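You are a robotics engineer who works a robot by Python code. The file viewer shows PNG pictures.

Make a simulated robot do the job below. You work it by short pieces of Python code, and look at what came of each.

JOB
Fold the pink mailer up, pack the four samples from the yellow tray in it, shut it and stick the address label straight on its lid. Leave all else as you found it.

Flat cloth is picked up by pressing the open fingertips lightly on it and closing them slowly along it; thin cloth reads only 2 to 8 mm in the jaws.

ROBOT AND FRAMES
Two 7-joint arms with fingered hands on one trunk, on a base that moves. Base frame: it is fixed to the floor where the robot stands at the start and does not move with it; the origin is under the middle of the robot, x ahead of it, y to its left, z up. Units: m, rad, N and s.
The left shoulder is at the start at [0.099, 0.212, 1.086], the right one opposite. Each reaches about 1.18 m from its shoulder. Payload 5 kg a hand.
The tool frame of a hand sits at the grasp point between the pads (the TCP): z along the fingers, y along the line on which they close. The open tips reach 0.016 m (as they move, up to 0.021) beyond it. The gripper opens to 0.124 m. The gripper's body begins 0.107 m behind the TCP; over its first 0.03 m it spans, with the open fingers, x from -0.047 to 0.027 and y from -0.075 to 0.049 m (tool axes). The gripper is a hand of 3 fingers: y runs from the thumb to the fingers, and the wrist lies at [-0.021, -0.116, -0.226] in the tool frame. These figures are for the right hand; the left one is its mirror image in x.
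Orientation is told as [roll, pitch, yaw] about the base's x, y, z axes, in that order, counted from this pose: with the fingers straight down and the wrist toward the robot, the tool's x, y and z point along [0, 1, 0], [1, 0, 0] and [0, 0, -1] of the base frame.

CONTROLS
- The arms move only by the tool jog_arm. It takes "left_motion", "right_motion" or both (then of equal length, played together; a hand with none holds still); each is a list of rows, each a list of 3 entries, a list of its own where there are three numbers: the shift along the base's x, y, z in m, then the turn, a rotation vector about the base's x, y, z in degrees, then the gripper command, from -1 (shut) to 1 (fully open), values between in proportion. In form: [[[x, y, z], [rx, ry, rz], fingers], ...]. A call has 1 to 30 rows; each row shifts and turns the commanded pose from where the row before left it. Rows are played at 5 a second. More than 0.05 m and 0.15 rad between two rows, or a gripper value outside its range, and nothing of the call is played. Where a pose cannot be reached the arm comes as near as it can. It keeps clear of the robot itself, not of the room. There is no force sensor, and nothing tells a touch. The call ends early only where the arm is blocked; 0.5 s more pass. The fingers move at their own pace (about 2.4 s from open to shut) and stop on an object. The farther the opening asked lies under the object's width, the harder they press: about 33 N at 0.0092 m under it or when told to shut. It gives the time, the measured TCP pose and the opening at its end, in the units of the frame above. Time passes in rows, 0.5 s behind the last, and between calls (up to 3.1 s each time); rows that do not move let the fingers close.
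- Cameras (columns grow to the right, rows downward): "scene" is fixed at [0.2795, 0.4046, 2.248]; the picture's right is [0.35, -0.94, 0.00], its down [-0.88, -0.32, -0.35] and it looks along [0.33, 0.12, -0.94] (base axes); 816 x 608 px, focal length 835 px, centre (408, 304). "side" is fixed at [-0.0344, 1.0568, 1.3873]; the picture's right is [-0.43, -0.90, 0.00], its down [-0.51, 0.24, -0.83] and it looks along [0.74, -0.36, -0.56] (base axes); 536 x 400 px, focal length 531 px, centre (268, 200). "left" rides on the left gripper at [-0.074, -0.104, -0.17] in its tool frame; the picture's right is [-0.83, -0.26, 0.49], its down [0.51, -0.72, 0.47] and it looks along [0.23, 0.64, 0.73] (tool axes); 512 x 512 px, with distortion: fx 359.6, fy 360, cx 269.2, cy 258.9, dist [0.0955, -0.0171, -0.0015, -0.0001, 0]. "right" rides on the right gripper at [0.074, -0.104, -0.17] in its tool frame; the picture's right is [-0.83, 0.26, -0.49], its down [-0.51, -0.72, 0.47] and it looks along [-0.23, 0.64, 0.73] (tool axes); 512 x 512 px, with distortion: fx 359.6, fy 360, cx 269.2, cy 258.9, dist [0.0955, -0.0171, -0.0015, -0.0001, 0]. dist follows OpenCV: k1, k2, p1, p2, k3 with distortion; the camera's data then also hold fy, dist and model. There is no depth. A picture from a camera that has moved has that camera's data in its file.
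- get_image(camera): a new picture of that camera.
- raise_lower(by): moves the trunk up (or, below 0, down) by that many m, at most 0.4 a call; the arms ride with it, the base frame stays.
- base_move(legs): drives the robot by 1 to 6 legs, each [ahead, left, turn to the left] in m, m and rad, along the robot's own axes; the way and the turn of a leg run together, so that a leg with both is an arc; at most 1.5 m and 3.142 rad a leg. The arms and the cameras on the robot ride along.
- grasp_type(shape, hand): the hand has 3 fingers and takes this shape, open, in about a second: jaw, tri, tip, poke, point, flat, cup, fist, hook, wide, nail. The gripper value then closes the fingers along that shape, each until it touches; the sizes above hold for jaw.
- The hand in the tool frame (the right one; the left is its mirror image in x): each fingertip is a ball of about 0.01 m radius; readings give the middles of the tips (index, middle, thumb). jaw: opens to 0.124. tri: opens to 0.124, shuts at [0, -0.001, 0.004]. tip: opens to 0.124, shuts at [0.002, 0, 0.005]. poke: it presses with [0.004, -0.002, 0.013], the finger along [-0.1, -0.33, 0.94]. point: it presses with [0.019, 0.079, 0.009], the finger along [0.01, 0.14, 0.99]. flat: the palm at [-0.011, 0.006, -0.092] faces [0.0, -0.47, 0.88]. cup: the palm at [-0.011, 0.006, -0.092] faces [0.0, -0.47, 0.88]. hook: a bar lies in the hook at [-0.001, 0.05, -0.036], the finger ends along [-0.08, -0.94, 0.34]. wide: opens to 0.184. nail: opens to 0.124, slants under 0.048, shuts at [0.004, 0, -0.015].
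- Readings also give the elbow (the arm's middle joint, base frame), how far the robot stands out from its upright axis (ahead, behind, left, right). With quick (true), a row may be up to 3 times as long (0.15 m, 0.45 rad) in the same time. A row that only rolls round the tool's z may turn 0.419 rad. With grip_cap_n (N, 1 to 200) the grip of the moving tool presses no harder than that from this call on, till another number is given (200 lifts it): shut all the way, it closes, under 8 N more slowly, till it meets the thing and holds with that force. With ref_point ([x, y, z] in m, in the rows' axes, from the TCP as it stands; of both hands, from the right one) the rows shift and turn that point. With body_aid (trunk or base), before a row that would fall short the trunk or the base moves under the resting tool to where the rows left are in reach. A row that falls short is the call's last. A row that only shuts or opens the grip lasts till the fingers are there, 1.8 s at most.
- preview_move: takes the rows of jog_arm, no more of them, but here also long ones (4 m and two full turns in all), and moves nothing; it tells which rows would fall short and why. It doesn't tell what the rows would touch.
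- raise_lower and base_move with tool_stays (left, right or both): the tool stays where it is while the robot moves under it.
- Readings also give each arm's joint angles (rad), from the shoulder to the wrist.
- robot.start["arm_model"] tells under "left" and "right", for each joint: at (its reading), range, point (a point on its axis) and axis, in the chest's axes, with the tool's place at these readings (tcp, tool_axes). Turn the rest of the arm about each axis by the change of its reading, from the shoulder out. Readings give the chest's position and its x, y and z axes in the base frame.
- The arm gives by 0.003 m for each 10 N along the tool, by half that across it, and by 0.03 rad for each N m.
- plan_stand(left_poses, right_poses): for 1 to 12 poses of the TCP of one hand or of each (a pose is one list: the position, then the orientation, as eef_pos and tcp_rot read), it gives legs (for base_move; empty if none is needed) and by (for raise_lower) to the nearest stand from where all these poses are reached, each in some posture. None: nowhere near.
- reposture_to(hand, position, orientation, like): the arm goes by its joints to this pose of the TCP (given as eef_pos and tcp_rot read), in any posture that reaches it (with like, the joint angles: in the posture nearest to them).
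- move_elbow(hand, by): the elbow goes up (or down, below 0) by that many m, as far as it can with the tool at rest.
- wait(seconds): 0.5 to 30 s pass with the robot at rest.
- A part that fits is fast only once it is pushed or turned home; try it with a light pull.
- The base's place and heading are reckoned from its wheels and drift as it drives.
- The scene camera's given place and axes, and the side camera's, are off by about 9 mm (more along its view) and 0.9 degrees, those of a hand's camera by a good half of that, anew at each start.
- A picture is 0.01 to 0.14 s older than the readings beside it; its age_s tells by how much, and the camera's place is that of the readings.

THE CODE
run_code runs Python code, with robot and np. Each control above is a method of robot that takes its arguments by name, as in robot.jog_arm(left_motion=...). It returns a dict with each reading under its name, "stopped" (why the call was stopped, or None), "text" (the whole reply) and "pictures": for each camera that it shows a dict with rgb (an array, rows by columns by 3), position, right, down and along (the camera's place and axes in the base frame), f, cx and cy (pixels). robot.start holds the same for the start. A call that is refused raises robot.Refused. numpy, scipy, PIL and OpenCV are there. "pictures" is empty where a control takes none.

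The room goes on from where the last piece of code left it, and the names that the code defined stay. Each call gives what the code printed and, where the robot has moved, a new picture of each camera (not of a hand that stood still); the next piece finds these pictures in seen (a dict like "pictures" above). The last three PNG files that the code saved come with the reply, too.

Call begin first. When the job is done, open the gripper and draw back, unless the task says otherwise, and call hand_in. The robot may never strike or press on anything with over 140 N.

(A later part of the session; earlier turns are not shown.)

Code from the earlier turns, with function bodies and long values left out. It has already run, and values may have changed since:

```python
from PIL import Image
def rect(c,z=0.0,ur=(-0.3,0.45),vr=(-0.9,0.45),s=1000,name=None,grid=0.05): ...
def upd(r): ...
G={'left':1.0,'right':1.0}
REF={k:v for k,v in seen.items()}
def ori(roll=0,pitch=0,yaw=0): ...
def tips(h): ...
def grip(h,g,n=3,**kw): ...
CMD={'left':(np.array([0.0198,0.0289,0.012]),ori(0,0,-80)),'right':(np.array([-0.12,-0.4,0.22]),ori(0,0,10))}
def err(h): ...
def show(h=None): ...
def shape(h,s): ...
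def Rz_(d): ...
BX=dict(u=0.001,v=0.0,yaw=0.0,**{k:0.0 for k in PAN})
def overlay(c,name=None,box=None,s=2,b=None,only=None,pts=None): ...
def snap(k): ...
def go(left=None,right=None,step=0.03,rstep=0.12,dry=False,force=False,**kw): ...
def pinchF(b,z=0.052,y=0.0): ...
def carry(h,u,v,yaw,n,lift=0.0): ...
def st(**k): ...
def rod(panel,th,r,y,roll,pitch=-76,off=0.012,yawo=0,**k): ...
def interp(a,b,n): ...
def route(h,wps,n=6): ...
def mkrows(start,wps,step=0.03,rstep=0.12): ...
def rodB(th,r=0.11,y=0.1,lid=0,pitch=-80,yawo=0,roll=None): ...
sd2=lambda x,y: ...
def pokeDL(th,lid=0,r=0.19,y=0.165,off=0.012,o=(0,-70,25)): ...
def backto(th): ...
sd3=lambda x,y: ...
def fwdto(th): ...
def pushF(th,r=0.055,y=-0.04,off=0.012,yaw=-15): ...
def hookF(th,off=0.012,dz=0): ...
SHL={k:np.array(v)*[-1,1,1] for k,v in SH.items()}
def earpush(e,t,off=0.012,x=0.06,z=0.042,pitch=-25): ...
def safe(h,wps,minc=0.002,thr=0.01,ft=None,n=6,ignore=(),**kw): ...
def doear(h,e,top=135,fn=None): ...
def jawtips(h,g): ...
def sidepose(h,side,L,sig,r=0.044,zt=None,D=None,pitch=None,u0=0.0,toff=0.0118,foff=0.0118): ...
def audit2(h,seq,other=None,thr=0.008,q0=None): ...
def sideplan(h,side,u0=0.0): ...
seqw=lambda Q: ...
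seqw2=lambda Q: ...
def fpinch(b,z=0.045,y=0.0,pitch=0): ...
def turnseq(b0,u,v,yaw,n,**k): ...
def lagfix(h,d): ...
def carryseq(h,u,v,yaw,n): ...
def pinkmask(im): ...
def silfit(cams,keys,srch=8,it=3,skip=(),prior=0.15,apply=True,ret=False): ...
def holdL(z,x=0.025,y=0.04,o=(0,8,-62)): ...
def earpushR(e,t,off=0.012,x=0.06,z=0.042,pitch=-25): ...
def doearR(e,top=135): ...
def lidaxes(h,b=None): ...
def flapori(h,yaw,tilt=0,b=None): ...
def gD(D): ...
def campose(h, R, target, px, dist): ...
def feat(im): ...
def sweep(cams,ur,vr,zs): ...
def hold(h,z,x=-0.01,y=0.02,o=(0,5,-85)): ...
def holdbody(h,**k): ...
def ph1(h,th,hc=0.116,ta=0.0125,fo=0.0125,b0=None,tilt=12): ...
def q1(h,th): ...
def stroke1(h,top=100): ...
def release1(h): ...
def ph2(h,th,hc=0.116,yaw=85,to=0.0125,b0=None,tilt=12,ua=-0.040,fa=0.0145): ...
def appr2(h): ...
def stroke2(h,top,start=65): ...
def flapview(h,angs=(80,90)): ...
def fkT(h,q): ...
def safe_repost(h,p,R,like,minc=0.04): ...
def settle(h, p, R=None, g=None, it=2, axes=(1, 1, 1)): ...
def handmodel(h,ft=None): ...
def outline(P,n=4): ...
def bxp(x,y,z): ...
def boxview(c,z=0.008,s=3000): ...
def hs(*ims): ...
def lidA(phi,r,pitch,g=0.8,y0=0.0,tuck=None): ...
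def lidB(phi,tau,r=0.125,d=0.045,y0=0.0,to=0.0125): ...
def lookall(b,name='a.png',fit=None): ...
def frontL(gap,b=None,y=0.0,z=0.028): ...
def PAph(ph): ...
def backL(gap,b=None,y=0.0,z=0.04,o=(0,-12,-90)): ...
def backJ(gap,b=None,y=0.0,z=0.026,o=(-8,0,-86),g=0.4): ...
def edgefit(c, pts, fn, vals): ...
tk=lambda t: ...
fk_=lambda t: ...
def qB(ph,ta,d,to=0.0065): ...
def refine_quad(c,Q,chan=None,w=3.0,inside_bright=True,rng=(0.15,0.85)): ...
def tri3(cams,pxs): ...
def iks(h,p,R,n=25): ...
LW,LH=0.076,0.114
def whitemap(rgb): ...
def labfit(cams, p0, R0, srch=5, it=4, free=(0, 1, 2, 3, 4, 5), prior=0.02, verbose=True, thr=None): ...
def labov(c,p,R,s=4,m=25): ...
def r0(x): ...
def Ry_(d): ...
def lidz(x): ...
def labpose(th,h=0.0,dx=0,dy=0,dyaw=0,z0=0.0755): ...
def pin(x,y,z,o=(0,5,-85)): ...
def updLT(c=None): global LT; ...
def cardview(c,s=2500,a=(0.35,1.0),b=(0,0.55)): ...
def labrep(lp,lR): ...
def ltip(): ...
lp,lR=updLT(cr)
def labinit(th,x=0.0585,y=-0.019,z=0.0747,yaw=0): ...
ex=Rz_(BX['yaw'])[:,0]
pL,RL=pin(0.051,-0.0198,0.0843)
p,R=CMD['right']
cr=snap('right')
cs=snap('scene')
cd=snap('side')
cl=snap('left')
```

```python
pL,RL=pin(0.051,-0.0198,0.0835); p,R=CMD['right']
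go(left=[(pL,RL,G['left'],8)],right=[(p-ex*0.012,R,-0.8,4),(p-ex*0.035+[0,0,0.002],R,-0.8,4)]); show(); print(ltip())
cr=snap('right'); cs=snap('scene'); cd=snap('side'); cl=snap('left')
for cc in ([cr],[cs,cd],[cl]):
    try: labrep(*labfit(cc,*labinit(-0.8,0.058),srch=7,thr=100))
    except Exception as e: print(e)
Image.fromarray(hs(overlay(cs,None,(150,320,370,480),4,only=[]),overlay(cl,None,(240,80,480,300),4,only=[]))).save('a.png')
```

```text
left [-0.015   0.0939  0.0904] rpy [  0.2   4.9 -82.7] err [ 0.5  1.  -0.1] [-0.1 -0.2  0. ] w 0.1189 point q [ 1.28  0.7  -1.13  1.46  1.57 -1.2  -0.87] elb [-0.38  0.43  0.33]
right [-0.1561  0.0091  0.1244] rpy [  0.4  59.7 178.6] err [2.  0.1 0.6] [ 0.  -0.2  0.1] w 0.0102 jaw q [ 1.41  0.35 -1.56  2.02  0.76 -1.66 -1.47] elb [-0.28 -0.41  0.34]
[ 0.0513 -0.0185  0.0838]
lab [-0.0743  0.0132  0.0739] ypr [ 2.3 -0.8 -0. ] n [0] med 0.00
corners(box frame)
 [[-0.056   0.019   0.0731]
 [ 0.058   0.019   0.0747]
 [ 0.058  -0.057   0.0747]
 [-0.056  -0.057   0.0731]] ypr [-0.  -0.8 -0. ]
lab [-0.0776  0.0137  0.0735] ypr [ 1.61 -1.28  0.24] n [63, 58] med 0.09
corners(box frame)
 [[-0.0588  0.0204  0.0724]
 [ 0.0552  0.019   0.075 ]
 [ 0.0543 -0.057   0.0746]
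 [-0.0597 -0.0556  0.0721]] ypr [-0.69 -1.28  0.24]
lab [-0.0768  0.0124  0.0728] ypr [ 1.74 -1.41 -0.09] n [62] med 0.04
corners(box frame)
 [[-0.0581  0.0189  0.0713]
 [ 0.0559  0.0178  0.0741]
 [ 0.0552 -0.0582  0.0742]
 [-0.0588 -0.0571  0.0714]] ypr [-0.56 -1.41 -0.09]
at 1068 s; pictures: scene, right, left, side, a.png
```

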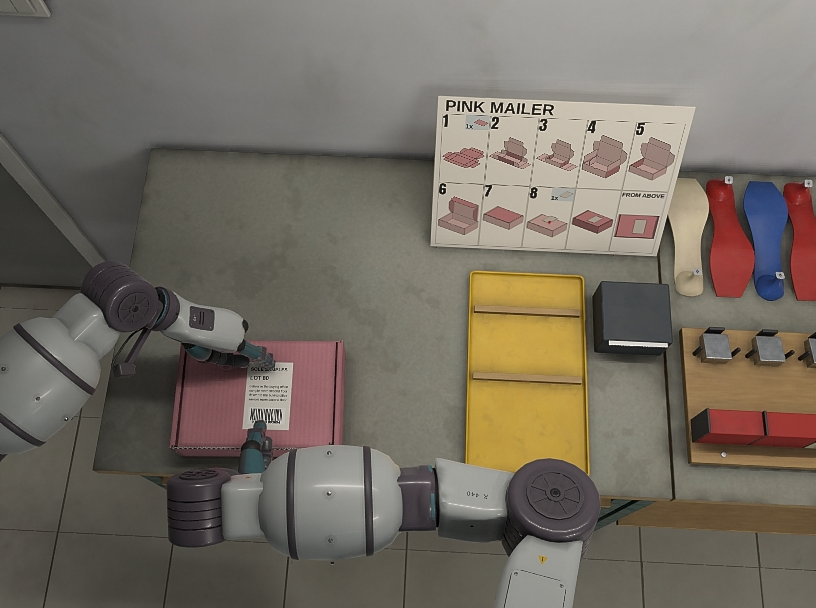

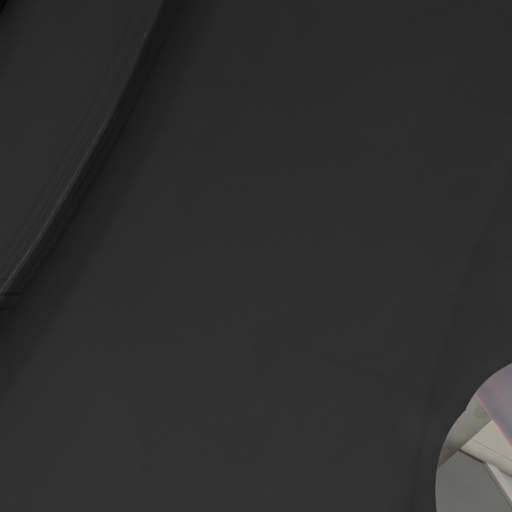

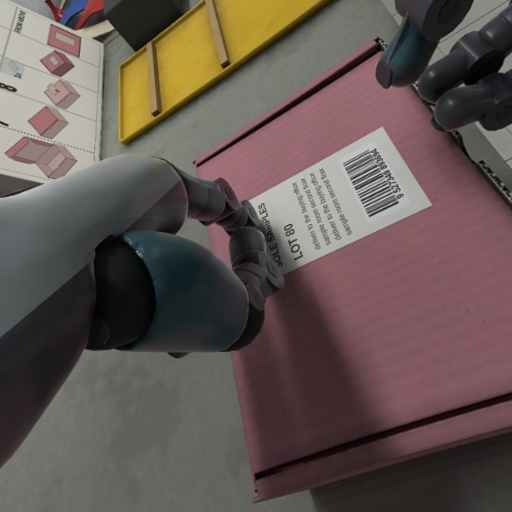

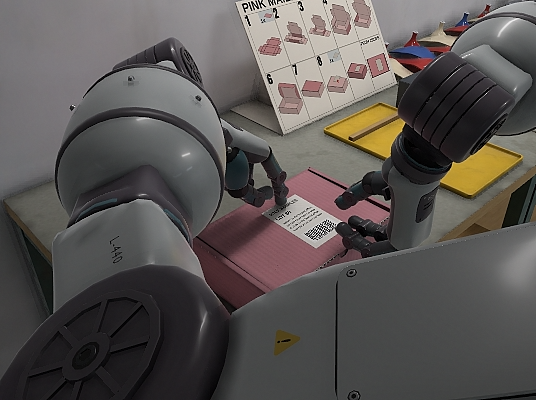

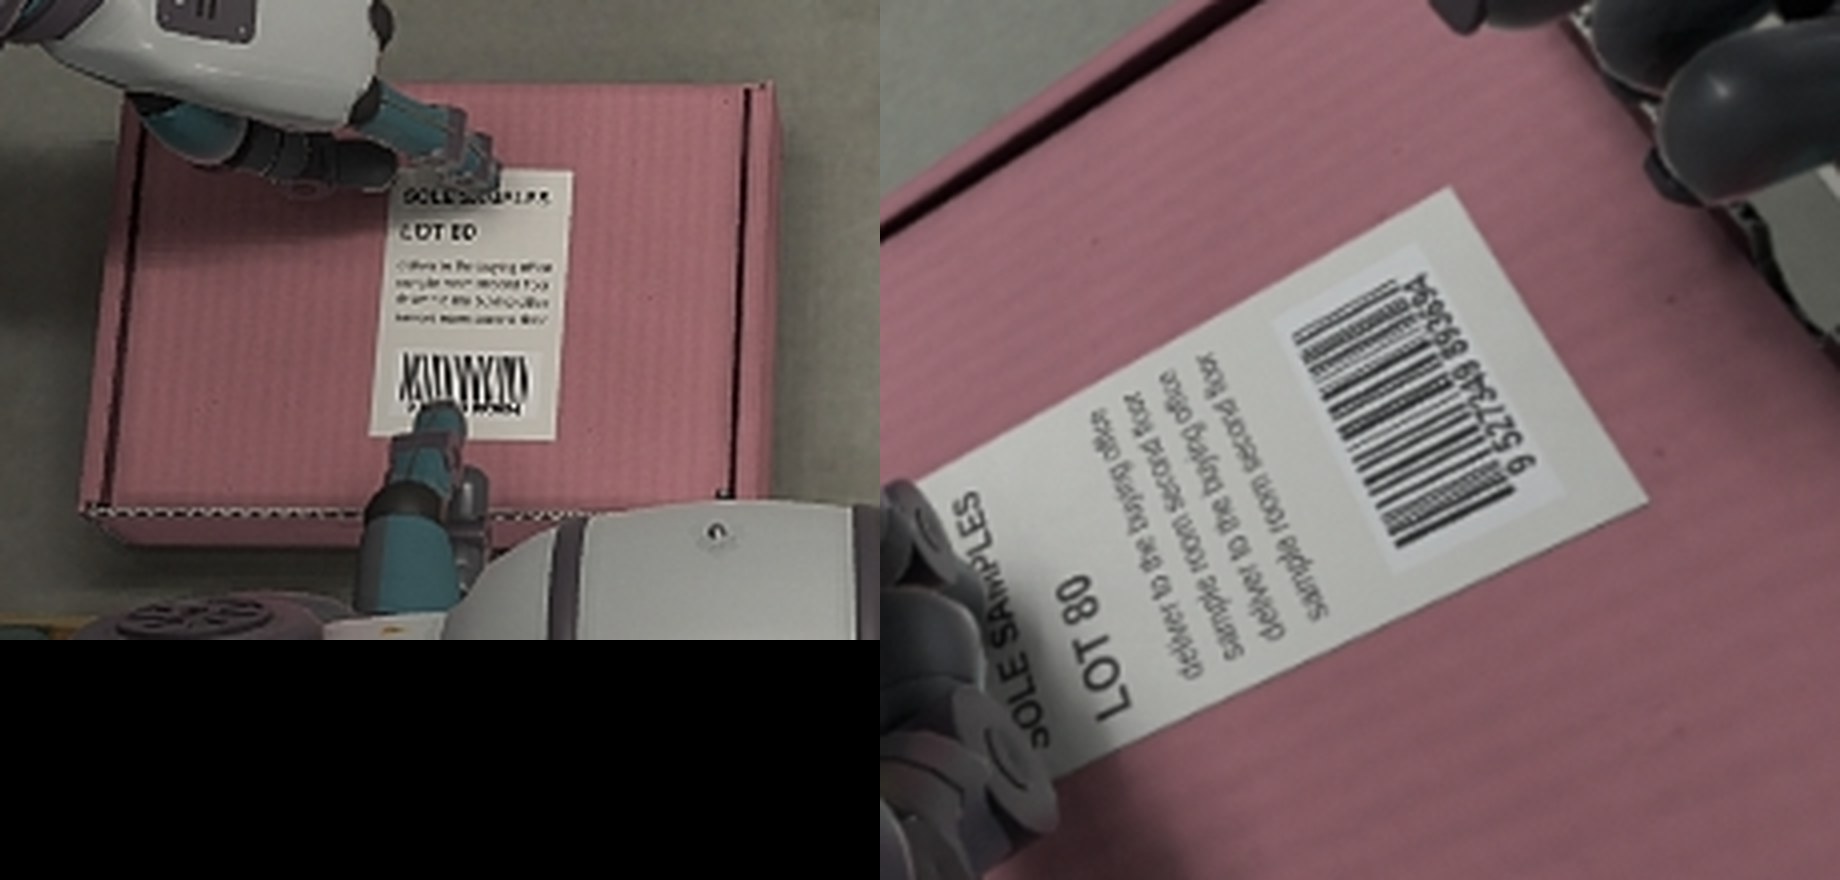

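```python
p,R=CMD['right']
safe('right',[(p+[0,-0.01,0.04],R,-0.8),(np.array([-0.14,-0.27,0.2]),ori(0,70,180),-0.8)],thr=0.03,minc=0.003); show('right')
for z in (0.081,0.078,0.075):
    pL,RL=pin(0.049,-0.019,z); go(left=[(pL,RL,G['left'],3)]); print(z,ltip(),err('left'))
cs=snap('scene'); cd=snap('side'); cl=snap('left')
for cc in ([cs,cd],[cl]): labrep(*labfit(cc,*labinit(-1.3,0.055,yaw=-0.6),srch=5,thr=100))
```

```text
right ikerr 0.000 margin (0.15, 11, 4) q [ 1.46  1.03 -1.53  2.36  0.67 -1.4  -1.72] middle-F 22@0; middletip-F 24@0; middle-lid 28@0; middle-tuck 28@0; middletip-lid 28@0; middletip-tuck 28@0; indextip-F 30@0
right [-0.1413 -0.267   0.2   ] rpy [ -0.6  70.  179.8] err [-1.3  3.   0. ] [ 0.2 -0.   0.4] w 0.0102 jaw q [ 1.47  1.03 -1.53  2.37  0.67 -1.4  -1.72] elb [-0.44 -0.67  0.42]
0.081 [ 0.0499 -0.0195  0.0822] (array([-0.3, -0.2,  1.1]), array([-0.3, -0.2,  0.1]))
0.078 [ 0.0503 -0.0194  0.0812] (array([ 0. , -0. ,  2.2]), array([-1. , -0.2,  0.1]))
0.075 [ 0.049  -0.0196  0.0833] (array([-0.6,  0.4,  5.9]), array([-1.5, -0.2,  0.2]))
lab [-0.0776  0.0137  0.0735] ypr [ 1.45 -0.96  0.22] n [69, 72] med 0.09
corners(box frame)
 [[-0.0587  0.0205  0.0726]
 [ 0.0553  0.0188  0.0746]
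 [ 0.0542 -0.0572  0.0743]
 [-0.0598 -0.0555  0.0723]] ypr [-0.85 -0.96  0.22]
lab [-0.0755  0.0103  0.0679] ypr [ 1.81 -1.37 -1.42] n [63] med 0.04
corners(box frame)
 [[-0.0569  0.0166  0.0656]
 [ 0.0571  0.0156  0.0683]
 [ 0.0564 -0.0603  0.0702]
 [-0.0576 -0.0594  0.0675]] ypr [-0.49 -1.37 -1.42]
at 1073 s; pictures: scene, right, left, side
```

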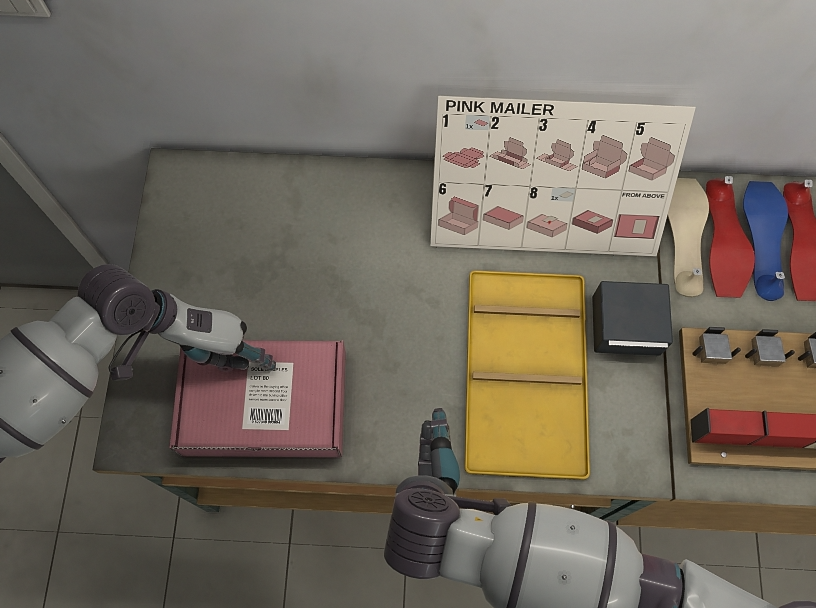

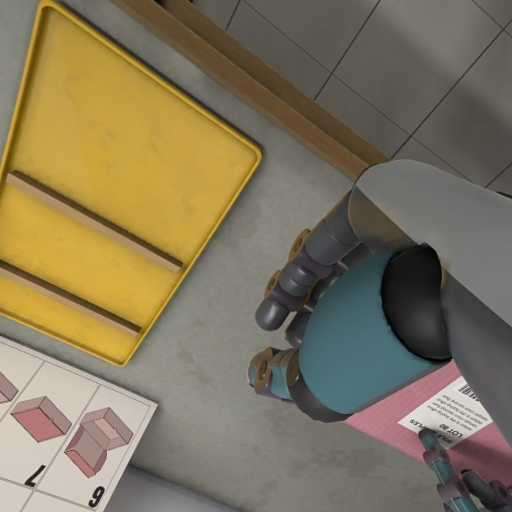

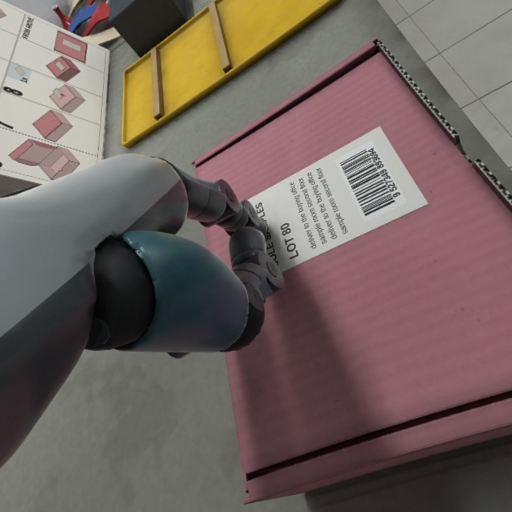

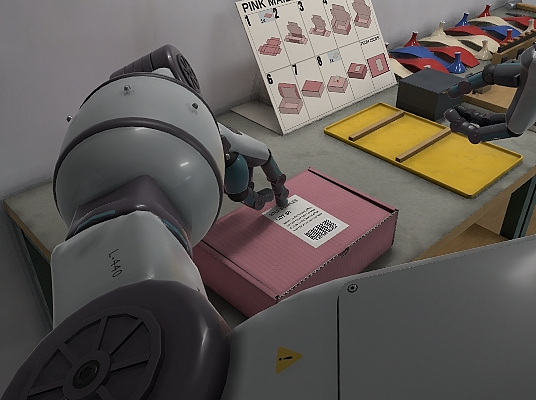

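```python
def zc(x): return 0.0822+0.02*x
def press(x,y,d=0.009,n=6):
    p,R=CMD['left']; up=p.copy(); up[2]=pin(x,y,0.094)[0][2]
    a,_=pin(x,y,0.094); b,_=pin(x,y,zc(x)+0.001); c_,_=pin(x,y,zc(x)-d)
    g=G['left']
    go(left=[(up,R,g,3),(up,R,g,1),(a,R,g,3),(a,R,g,1),(b,R,g,3),(c_,R,g,4),(c_,R,g,n)])
    print((x,y),ltip(),err('left'))
press(-0.002,-0.019,0.012,8)
cs=snap('scene'); cd=snap('side')
labrep(*labfit([cs,cd],*labinit(-1.3,0.055,yaw=-0.6),srch=5,thr=100)); silfit([cs,cd],['u','v','yaw'],apply=False)
Image.fromarray(hs(overlay(cs,None,(150,320,370,480),4,only=[]),overlay(cd,None,(180,150,420,320),4,only=[]))).save('a.png')
```

```text
(-0.002, -0.019) [-0.0013 -0.0226  0.0802] (array([ 0.9, -1.7,  6.1]), array([-2.4, -0.2, -0. ]))
lab [-0.0775  0.0137  0.0734] ypr [ 1.62 -1.24  0.34] n [78, 56] med 0.11
corners(box frame)
 [[-0.0587  0.0203  0.0723]
 [ 0.0552  0.019   0.0748]
 [ 0.0544 -0.057   0.0744]
 [-0.0596 -0.0557  0.0719]] ypr [-0.68 -1.24  0.34]
fit {'u': -0.0759, 'v': 0.0298, 'yaw': 2.4} n 404 med 0.49
at 1078 s; pictures: scene, left, side, a.png
```

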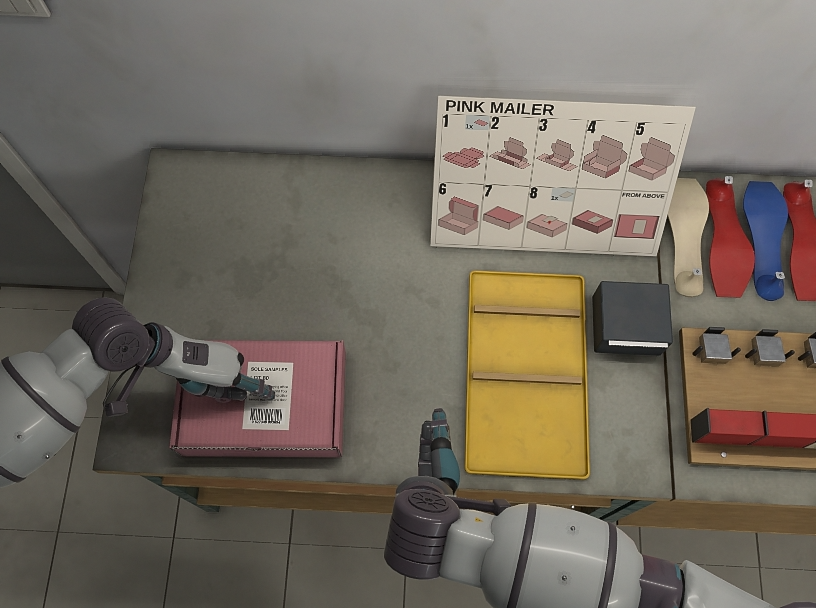

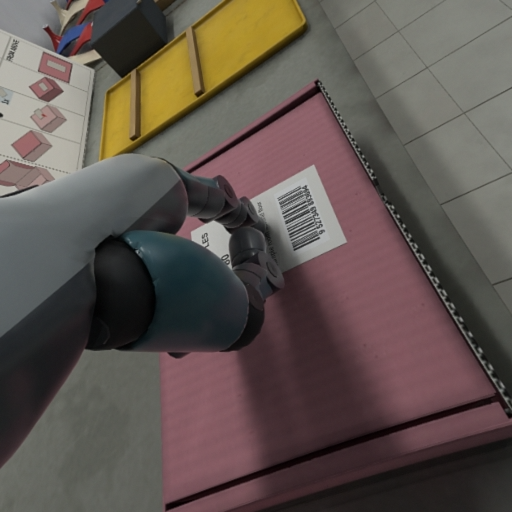

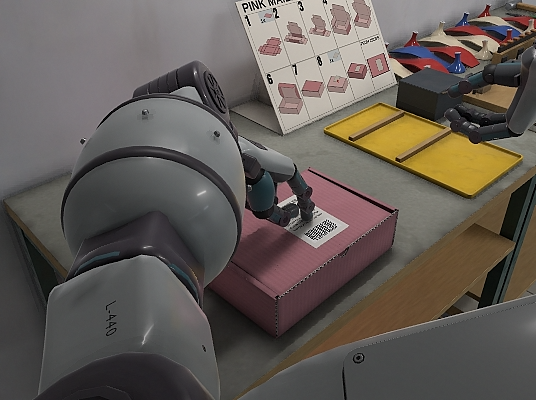

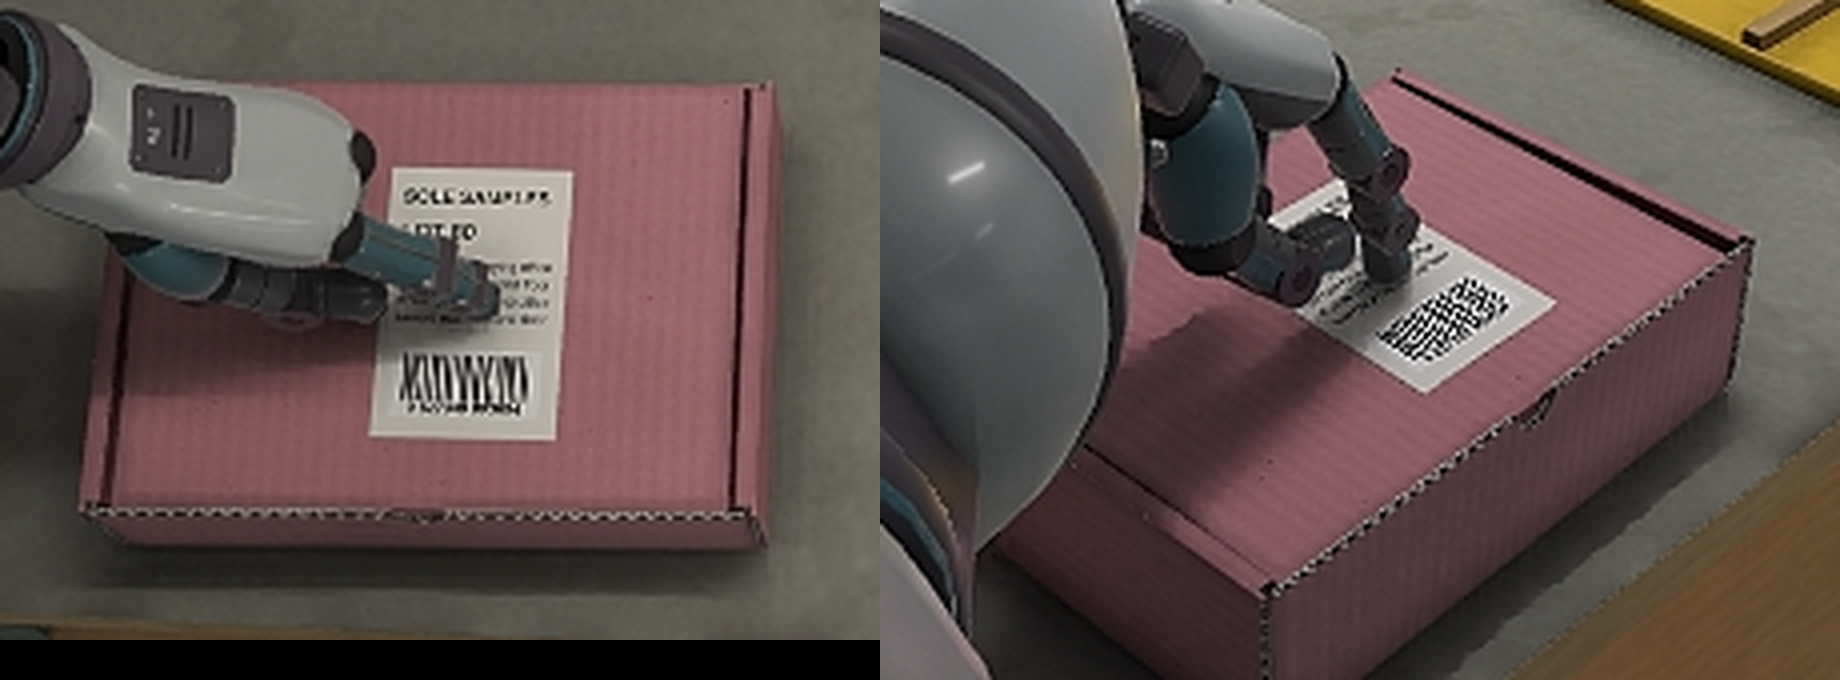

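```python
for x,y in [(-0.046,-0.018),(-0.047,-0.043),(-0.002,-0.044),(0.043,-0.044),(0.043,0.009),(-0.002,0.009),(-0.047,0.010),(-0.025,-0.018),(0.022,-0.018)]:
    press(x,y,0.010,5)
p,R=CMD['left']; go(left=[(p+[0,0,0.025],R,G['left'],4),(p+[0,0,0.06],R,G['left'],3)])
cs=snap('scene'); cd=snap('side')
labrep(*labfit([cs,cd],*labinit(-1.3,0.055,yaw=-0.6),srch=5,thr=100))
Image.fromarray(hs(overlay(cs,None,(150,320,370,480),4,only=[]),overlay(cd,None,(180,150,420,320),4,only=[]))).save('a.png')
```

```text
(-0.046, -0.018) [-0.0461 -0.0186  0.0798] (array([0.5, 0.3, 5.2]), array([-2.1, -0.3, -0.1]))
(-0.047, -0.043) [-0.0461 -0.043   0.0791] (array([0.9, 0.4, 4.5]), array([-2. , -0.3,  0. ]))
(-0.002, -0.044) [-0.0018 -0.0455  0.0804] (array([ 0.9, -0.3,  5.1]), array([-2.3, -0.4, -0. ]))
(0.043, -0.044) [ 0.0434 -0.0432  0.0798] (array([0.8, 0.8, 4.5]), array([-2.1, -0.2, -0. ]))
(0.043, 0.009) [0.0417 0.0087 0.0807] (array([-1.6,  0.6,  5. ]), array([-2.1, -0.2, -0.1]))
(-0.002, 0.009) [-0.0013  0.0083  0.0799] (array([0.2, 0.2, 5.1]), array([-2.1, -0.3, -0. ]))
(-0.047, 0.01) [-0.046   0.0108  0.0795] (array([0.7, 0.1, 5.1]), array([-2.1, -0.3,  0.1]))
(-0.025, -0.018) [-0.0241 -0.0179  0.0802] (array([ 0.4, -0.5,  5.2]), array([-2.2, -0.3,  0.3]))
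(0.022, -0.018) [ 0.0223 -0.019   0.0823] (array([0.1, 0.5, 5.8]), array([-2.3, -0.4,  0. ]))
lab [-0.0775  0.0135  0.0735] ypr [ 1.57 -1.24  0.2 ] n [76, 88] med 0.09
corners(box frame)
 [[-0.0587  0.0202  0.0724]
 [ 0.0553  0.0188  0.0748]
 [ 0.0543 -0.0572  0.0746]
 [-0.0596 -0.0558  0.0721]] ypr [-0.73 -1.24  0.2 ]
at 1118 s; pictures: scene, left, side, a.png
```

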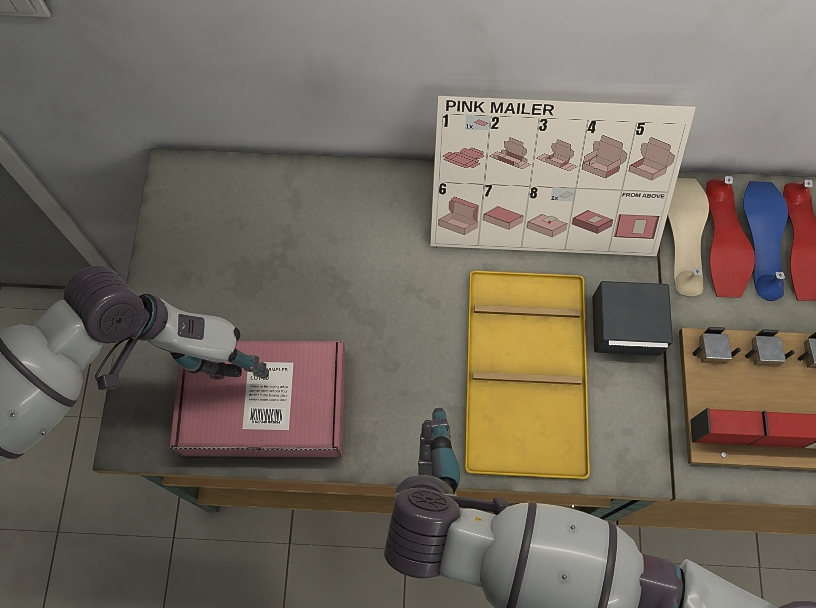

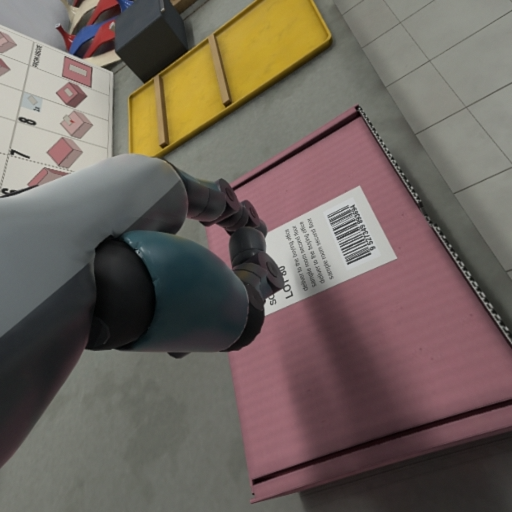

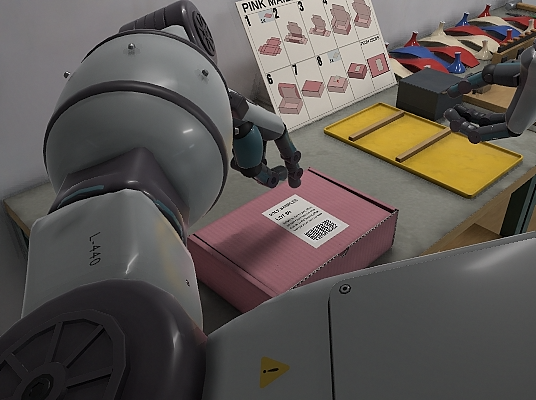

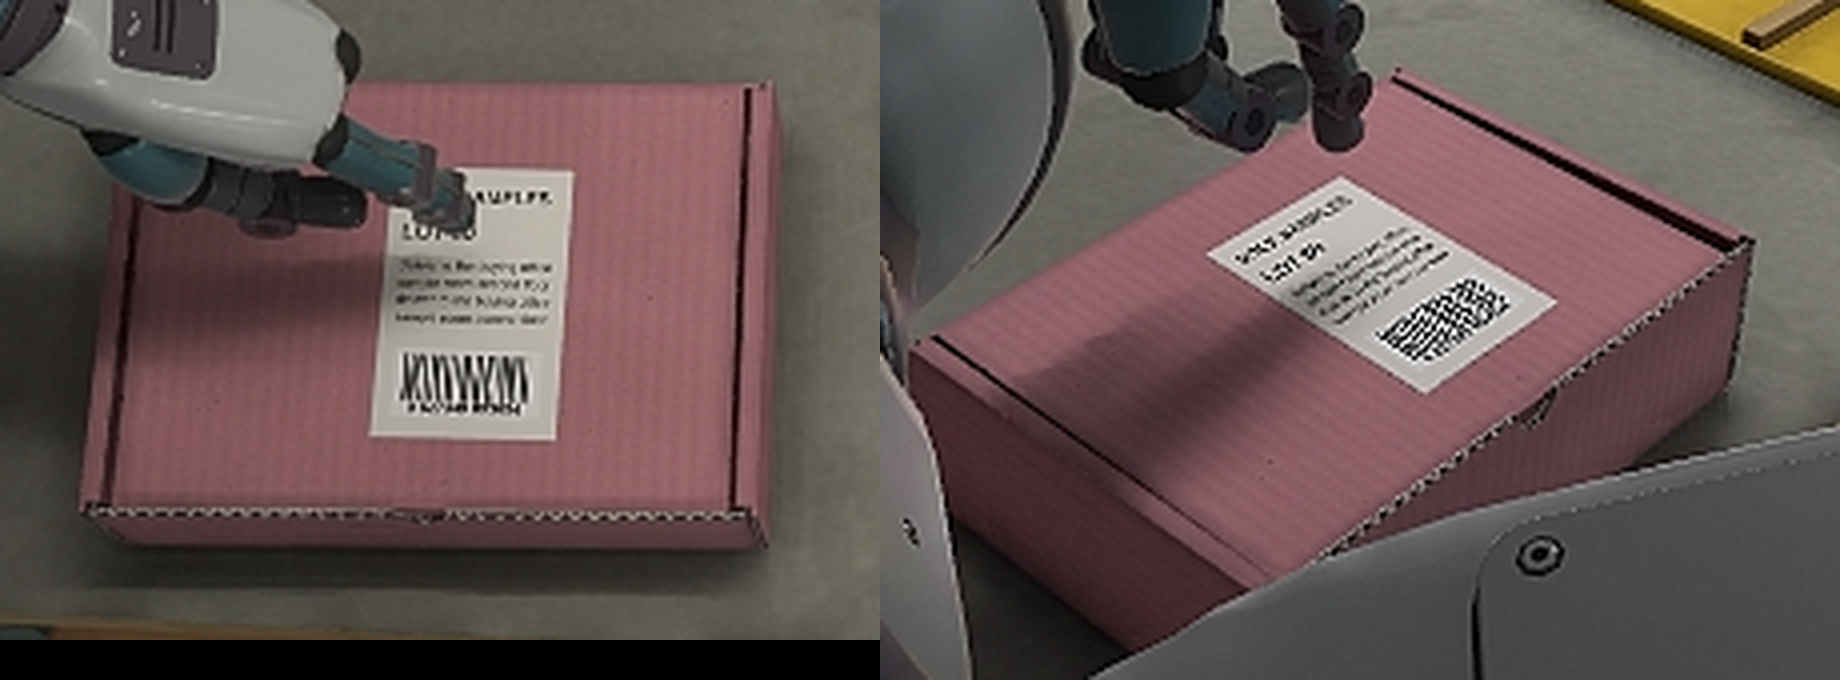

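```python
g=G['left']
a,R=pin(-0.04,-0.016,0.094); b,_=pin(-0.04,-0.016,0.0795); c_,_=pin(-0.04,-0.024,0.0795)
go(left=[(a,R,g,5),(a,R,g,1),(b,R,g,6)]); print(ltip(),err('left')); cl0=snap('left')
go(left=[(c_,R,g,6)]); print(ltip(),err('left')); cl=snap('left')
cs=snap('scene'); cd=snap('side')
labrep(*labfit([cs,cd],*labinit(-1.3,0.055,yaw=-0.6),srch=5,thr=100)); silfit([cs],['u','v','yaw'],apply=False)
go(left=[(c_+[0,0,0.03],R,g,4),(c_+[0,0.05,0.08],R,g,3)])
cs=snap('scene'); cd=snap('side')
labrep(*labfit([cs,cd],*labinit(-1.3,0.055,yaw=-0.6),srch=5,thr=100)); silfit([cs],['u','v','yaw'],apply=False)
```

```text
[-0.0394 -0.0143  0.08  ] (array([ 0.4,  1.6, -0.3]), array([-0.2, -0. , -0. ]))
[-0.0414 -0.0241  0.0804] (array([-1.6, -0.3, -0.2]), array([-0.5, -0.1, -0. ]))
lab [-0.0776  0.0135  0.0736] ypr [ 1.61 -1.45  0.26] n [67, 39] med 0.10
corners(box frame)
 [[-0.0588  0.0202  0.0723]
 [ 0.0552  0.0188  0.0752]
 [ 0.0543 -0.0572  0.0749]
 [-0.0597 -0.0558  0.072 ]] ypr [-0.69 -1.45  0.26]
fit {'u': -0.0759, 'v': 0.0288, 'yaw': 2.4} n 237 med 0.38
lab [-0.0775  0.0135  0.0734] ypr [ 1.58 -1.22  0.21] n [88, 85] med 0.21
corners(box frame)
 [[-0.0587  0.0202  0.0724]
 [ 0.0553  0.0187  0.0748]
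 [ 0.0543 -0.0573  0.0745]
 [-0.0596 -0.0558  0.0721]] ypr [-0.72 -1.22  0.21]
fit {'u': -0.0758, 'v': 0.0287, 'yaw': 2.4} n 230 med 0.38
at 1124 s; pictures: scene, left, side
```

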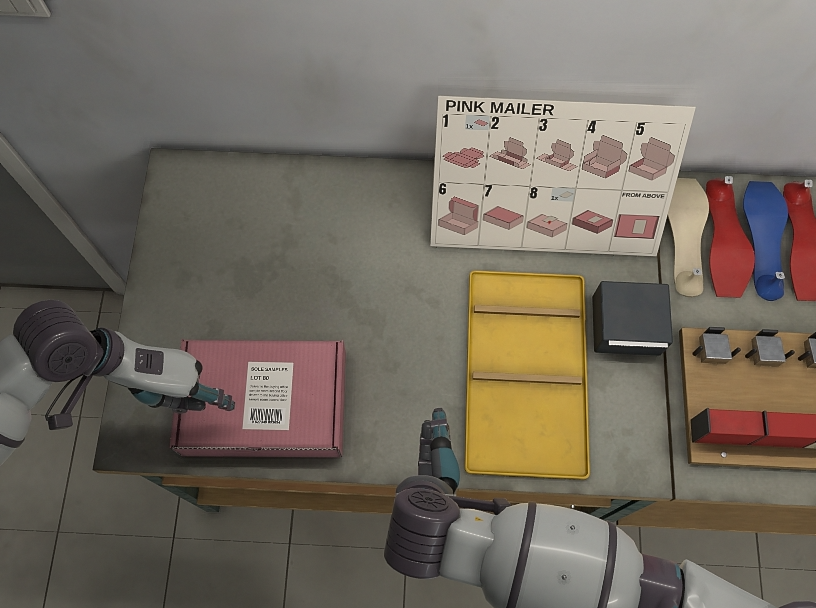

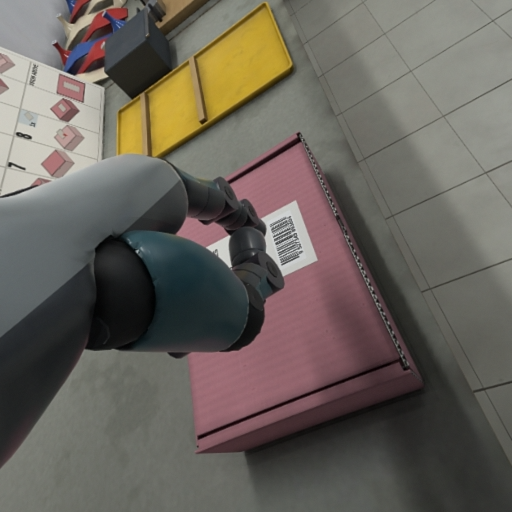

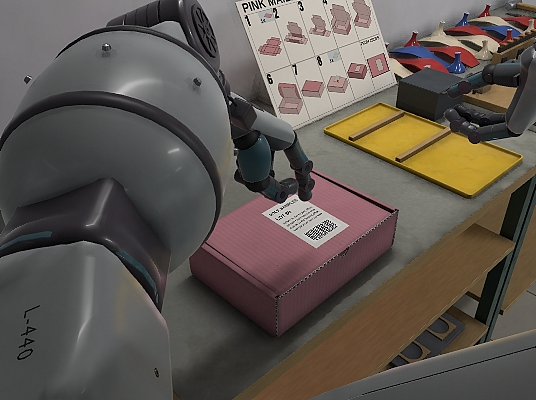

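```python
a,R=pin(-0.04,-0.014,0.094); b,_=pin(-0.04,-0.014,0.077); c_,_=pin(-0.04,-0.024,0.077)
go(left=[(a,R,g,5),(a,R,g,1),(b,R,g,6)]); print(ltip(),err('left')); cl0=snap('left')
go(left=[(c_,R,g,8)]); print(ltip(),err('left')); cl=snap('left')
go(left=[(c_+[0,0,0.03],R,g,4),(c_+[0,0.05,0.08],R,g,3)])
cs=snap('scene'); cd=snap('side')
labrep(*labfit([cs,cd],*labinit(-1.3,0.055,yaw=-0.6),srch=7,thr=100)); silfit([cs],['u','v','yaw'],apply=False)
Image.fromarray(hs(overlay(cl0,None,(180,100,440,360),3.5,only=[]),overlay(cl,None,(180,100,440,360),3.5,only=[]))).save('a.png')
```

```text
[-0.0405 -0.0147  0.0791] (array([0. , 0.6, 0.2]), array([-0.8, -0.1, -0.1]))
[-0.0401 -0.0237  0.0792] (array([-0.2, -0.1,  0.2]), array([-1.2, -0. ,  0. ]))
lab [-0.0775  0.0135  0.0735] ypr [ 1.58 -1.21  0.2 ] n [88, 81] med 0.12
corners(box frame)
 [[-0.0587  0.0201  0.0724]
 [ 0.0553  0.0187  0.0748]
 [ 0.0543 -0.0573  0.0745]
 [-0.0596 -0.0559  0.0721]] ypr [-0.72 -1.21  0.2 ]
fit {'u': -0.0759, 'v': 0.0287, 'yaw': 2.4} n 231 med 0.38
at 1131 s; pictures: scene, side, a.png
```

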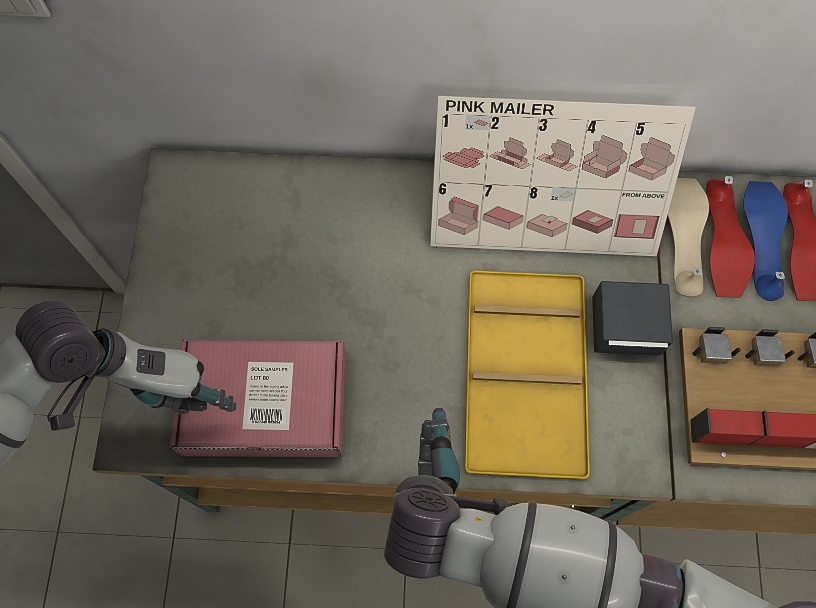

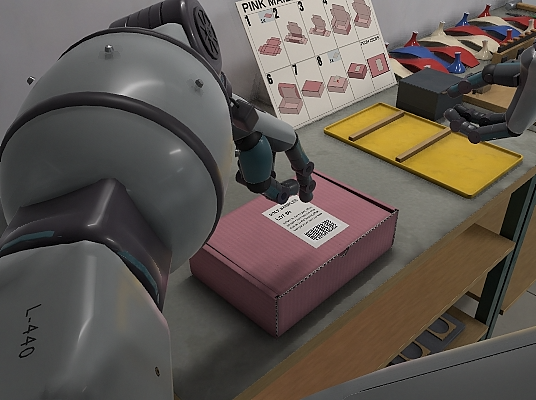

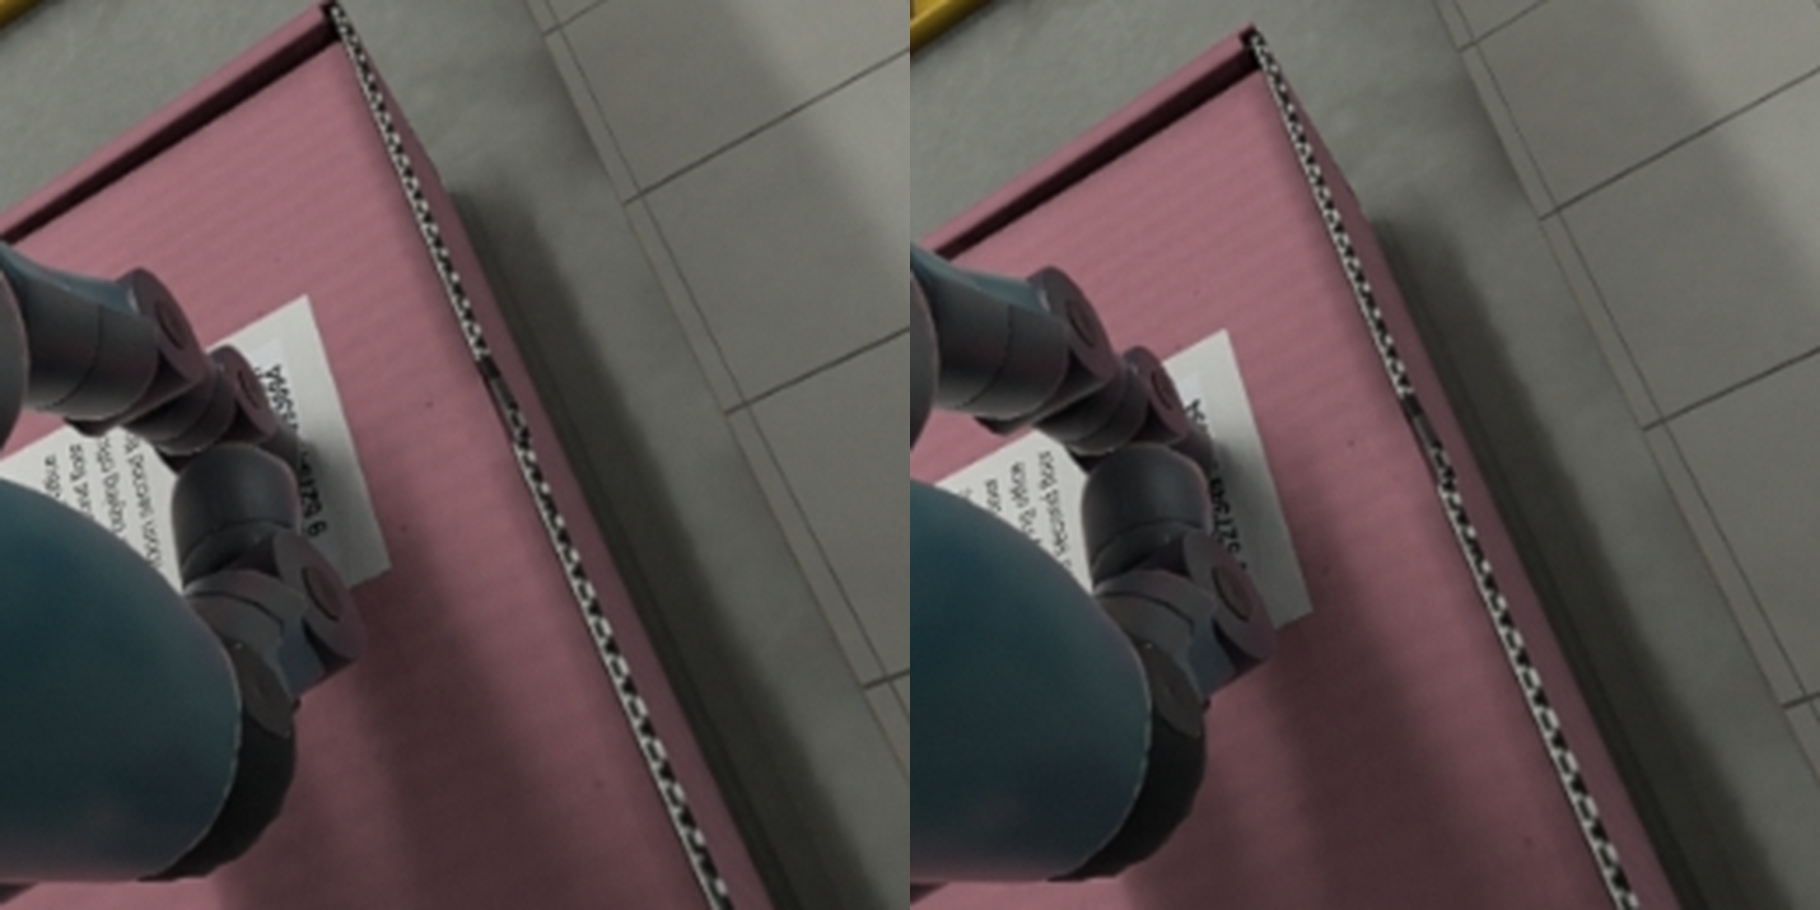

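```python
p,R=CMD['left']
safe('left',[(p+[0,0.05,0.08],R,g),(np.array([-0.12,0.36,0.28]),R,g)],ft=SHL['point'],thr=0.03)
shape('left','jaw')
p,R=CMD['right']
safe('right',[(np.array([-0.16,-0.36,0.29]),ori(0,65,180),-0.8)],thr=0.04)
grip('right',1,6,grip_cap_n=200); upd(robot.wait(seconds=5)); show()
cs=snap('scene'); cd=snap('side')
labrep(*labfit([cs,cd],*labinit(-1.3,0.055,yaw=-0.6),srch=7,thr=100))
print(type(REF), REF.keys())
Image.fromarray(hs(REF['scene']['rgb'],cs['rgb'])).save('a.png')
Image.fromarray(hs(rect(cs,0.074,(BX['u']-0.12,BX['u']+0.12),(BX['v']-0.16,BX['v']+0.16),3000,grid=None),overlay(cd,None,(170,150,420,350),3.6,only=[]))).save('b.png')
```

```text
left ikerr 0.000 margin (0.54, 11, 6) q [ 1.34  1.2  -0.95  1.64  1.9  -1.47 -1.07] 
right ikerr 0.000 margin (0.1, 5, 4) q [ 1.61  1.28 -1.43  2.42  1.03 -1.38 -1.95] 
left [-0.1209  0.3592  0.2792] rpy [  0.2   4.9 -82.7] err [-0.9 -0.8 -0.8] [-0.  -0.2  0. ] w 0.114 jaw q [ 1.32  1.2  -0.93  1.65  1.89 -1.47 -1.06] elb [-0.53  0.58  0.45]
right [-0.1596 -0.358   0.2907] rpy [  -0.1   65.  -179.8] err [0.4 2.  0.7] [0.  0.  0.3] w 0.1187 jaw q [ 1.6   1.27 -1.41  2.42  1.03 -1.39 -1.95] elb [-0.53 -0.73  0.49]
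lab [-0.0775  0.0134  0.0735] ypr [ 1.55 -1.21  0.17] n [88, 88] med 0.11
corners(box frame)
 [[-0.0587  0.0202  0.0724]
 [ 0.0553  0.0187  0.0748]
 [ 0.0543 -0.0573  0.0746]
 [-0.0597 -0.0558  0.0722]] ypr [-0.75 -1.21  0.17]
<class 'dict'> dict_keys(['scene', 'right', 'left', 'side'])
at 1145 s; pictures: scene, right, left, side, a.png, b.png
```

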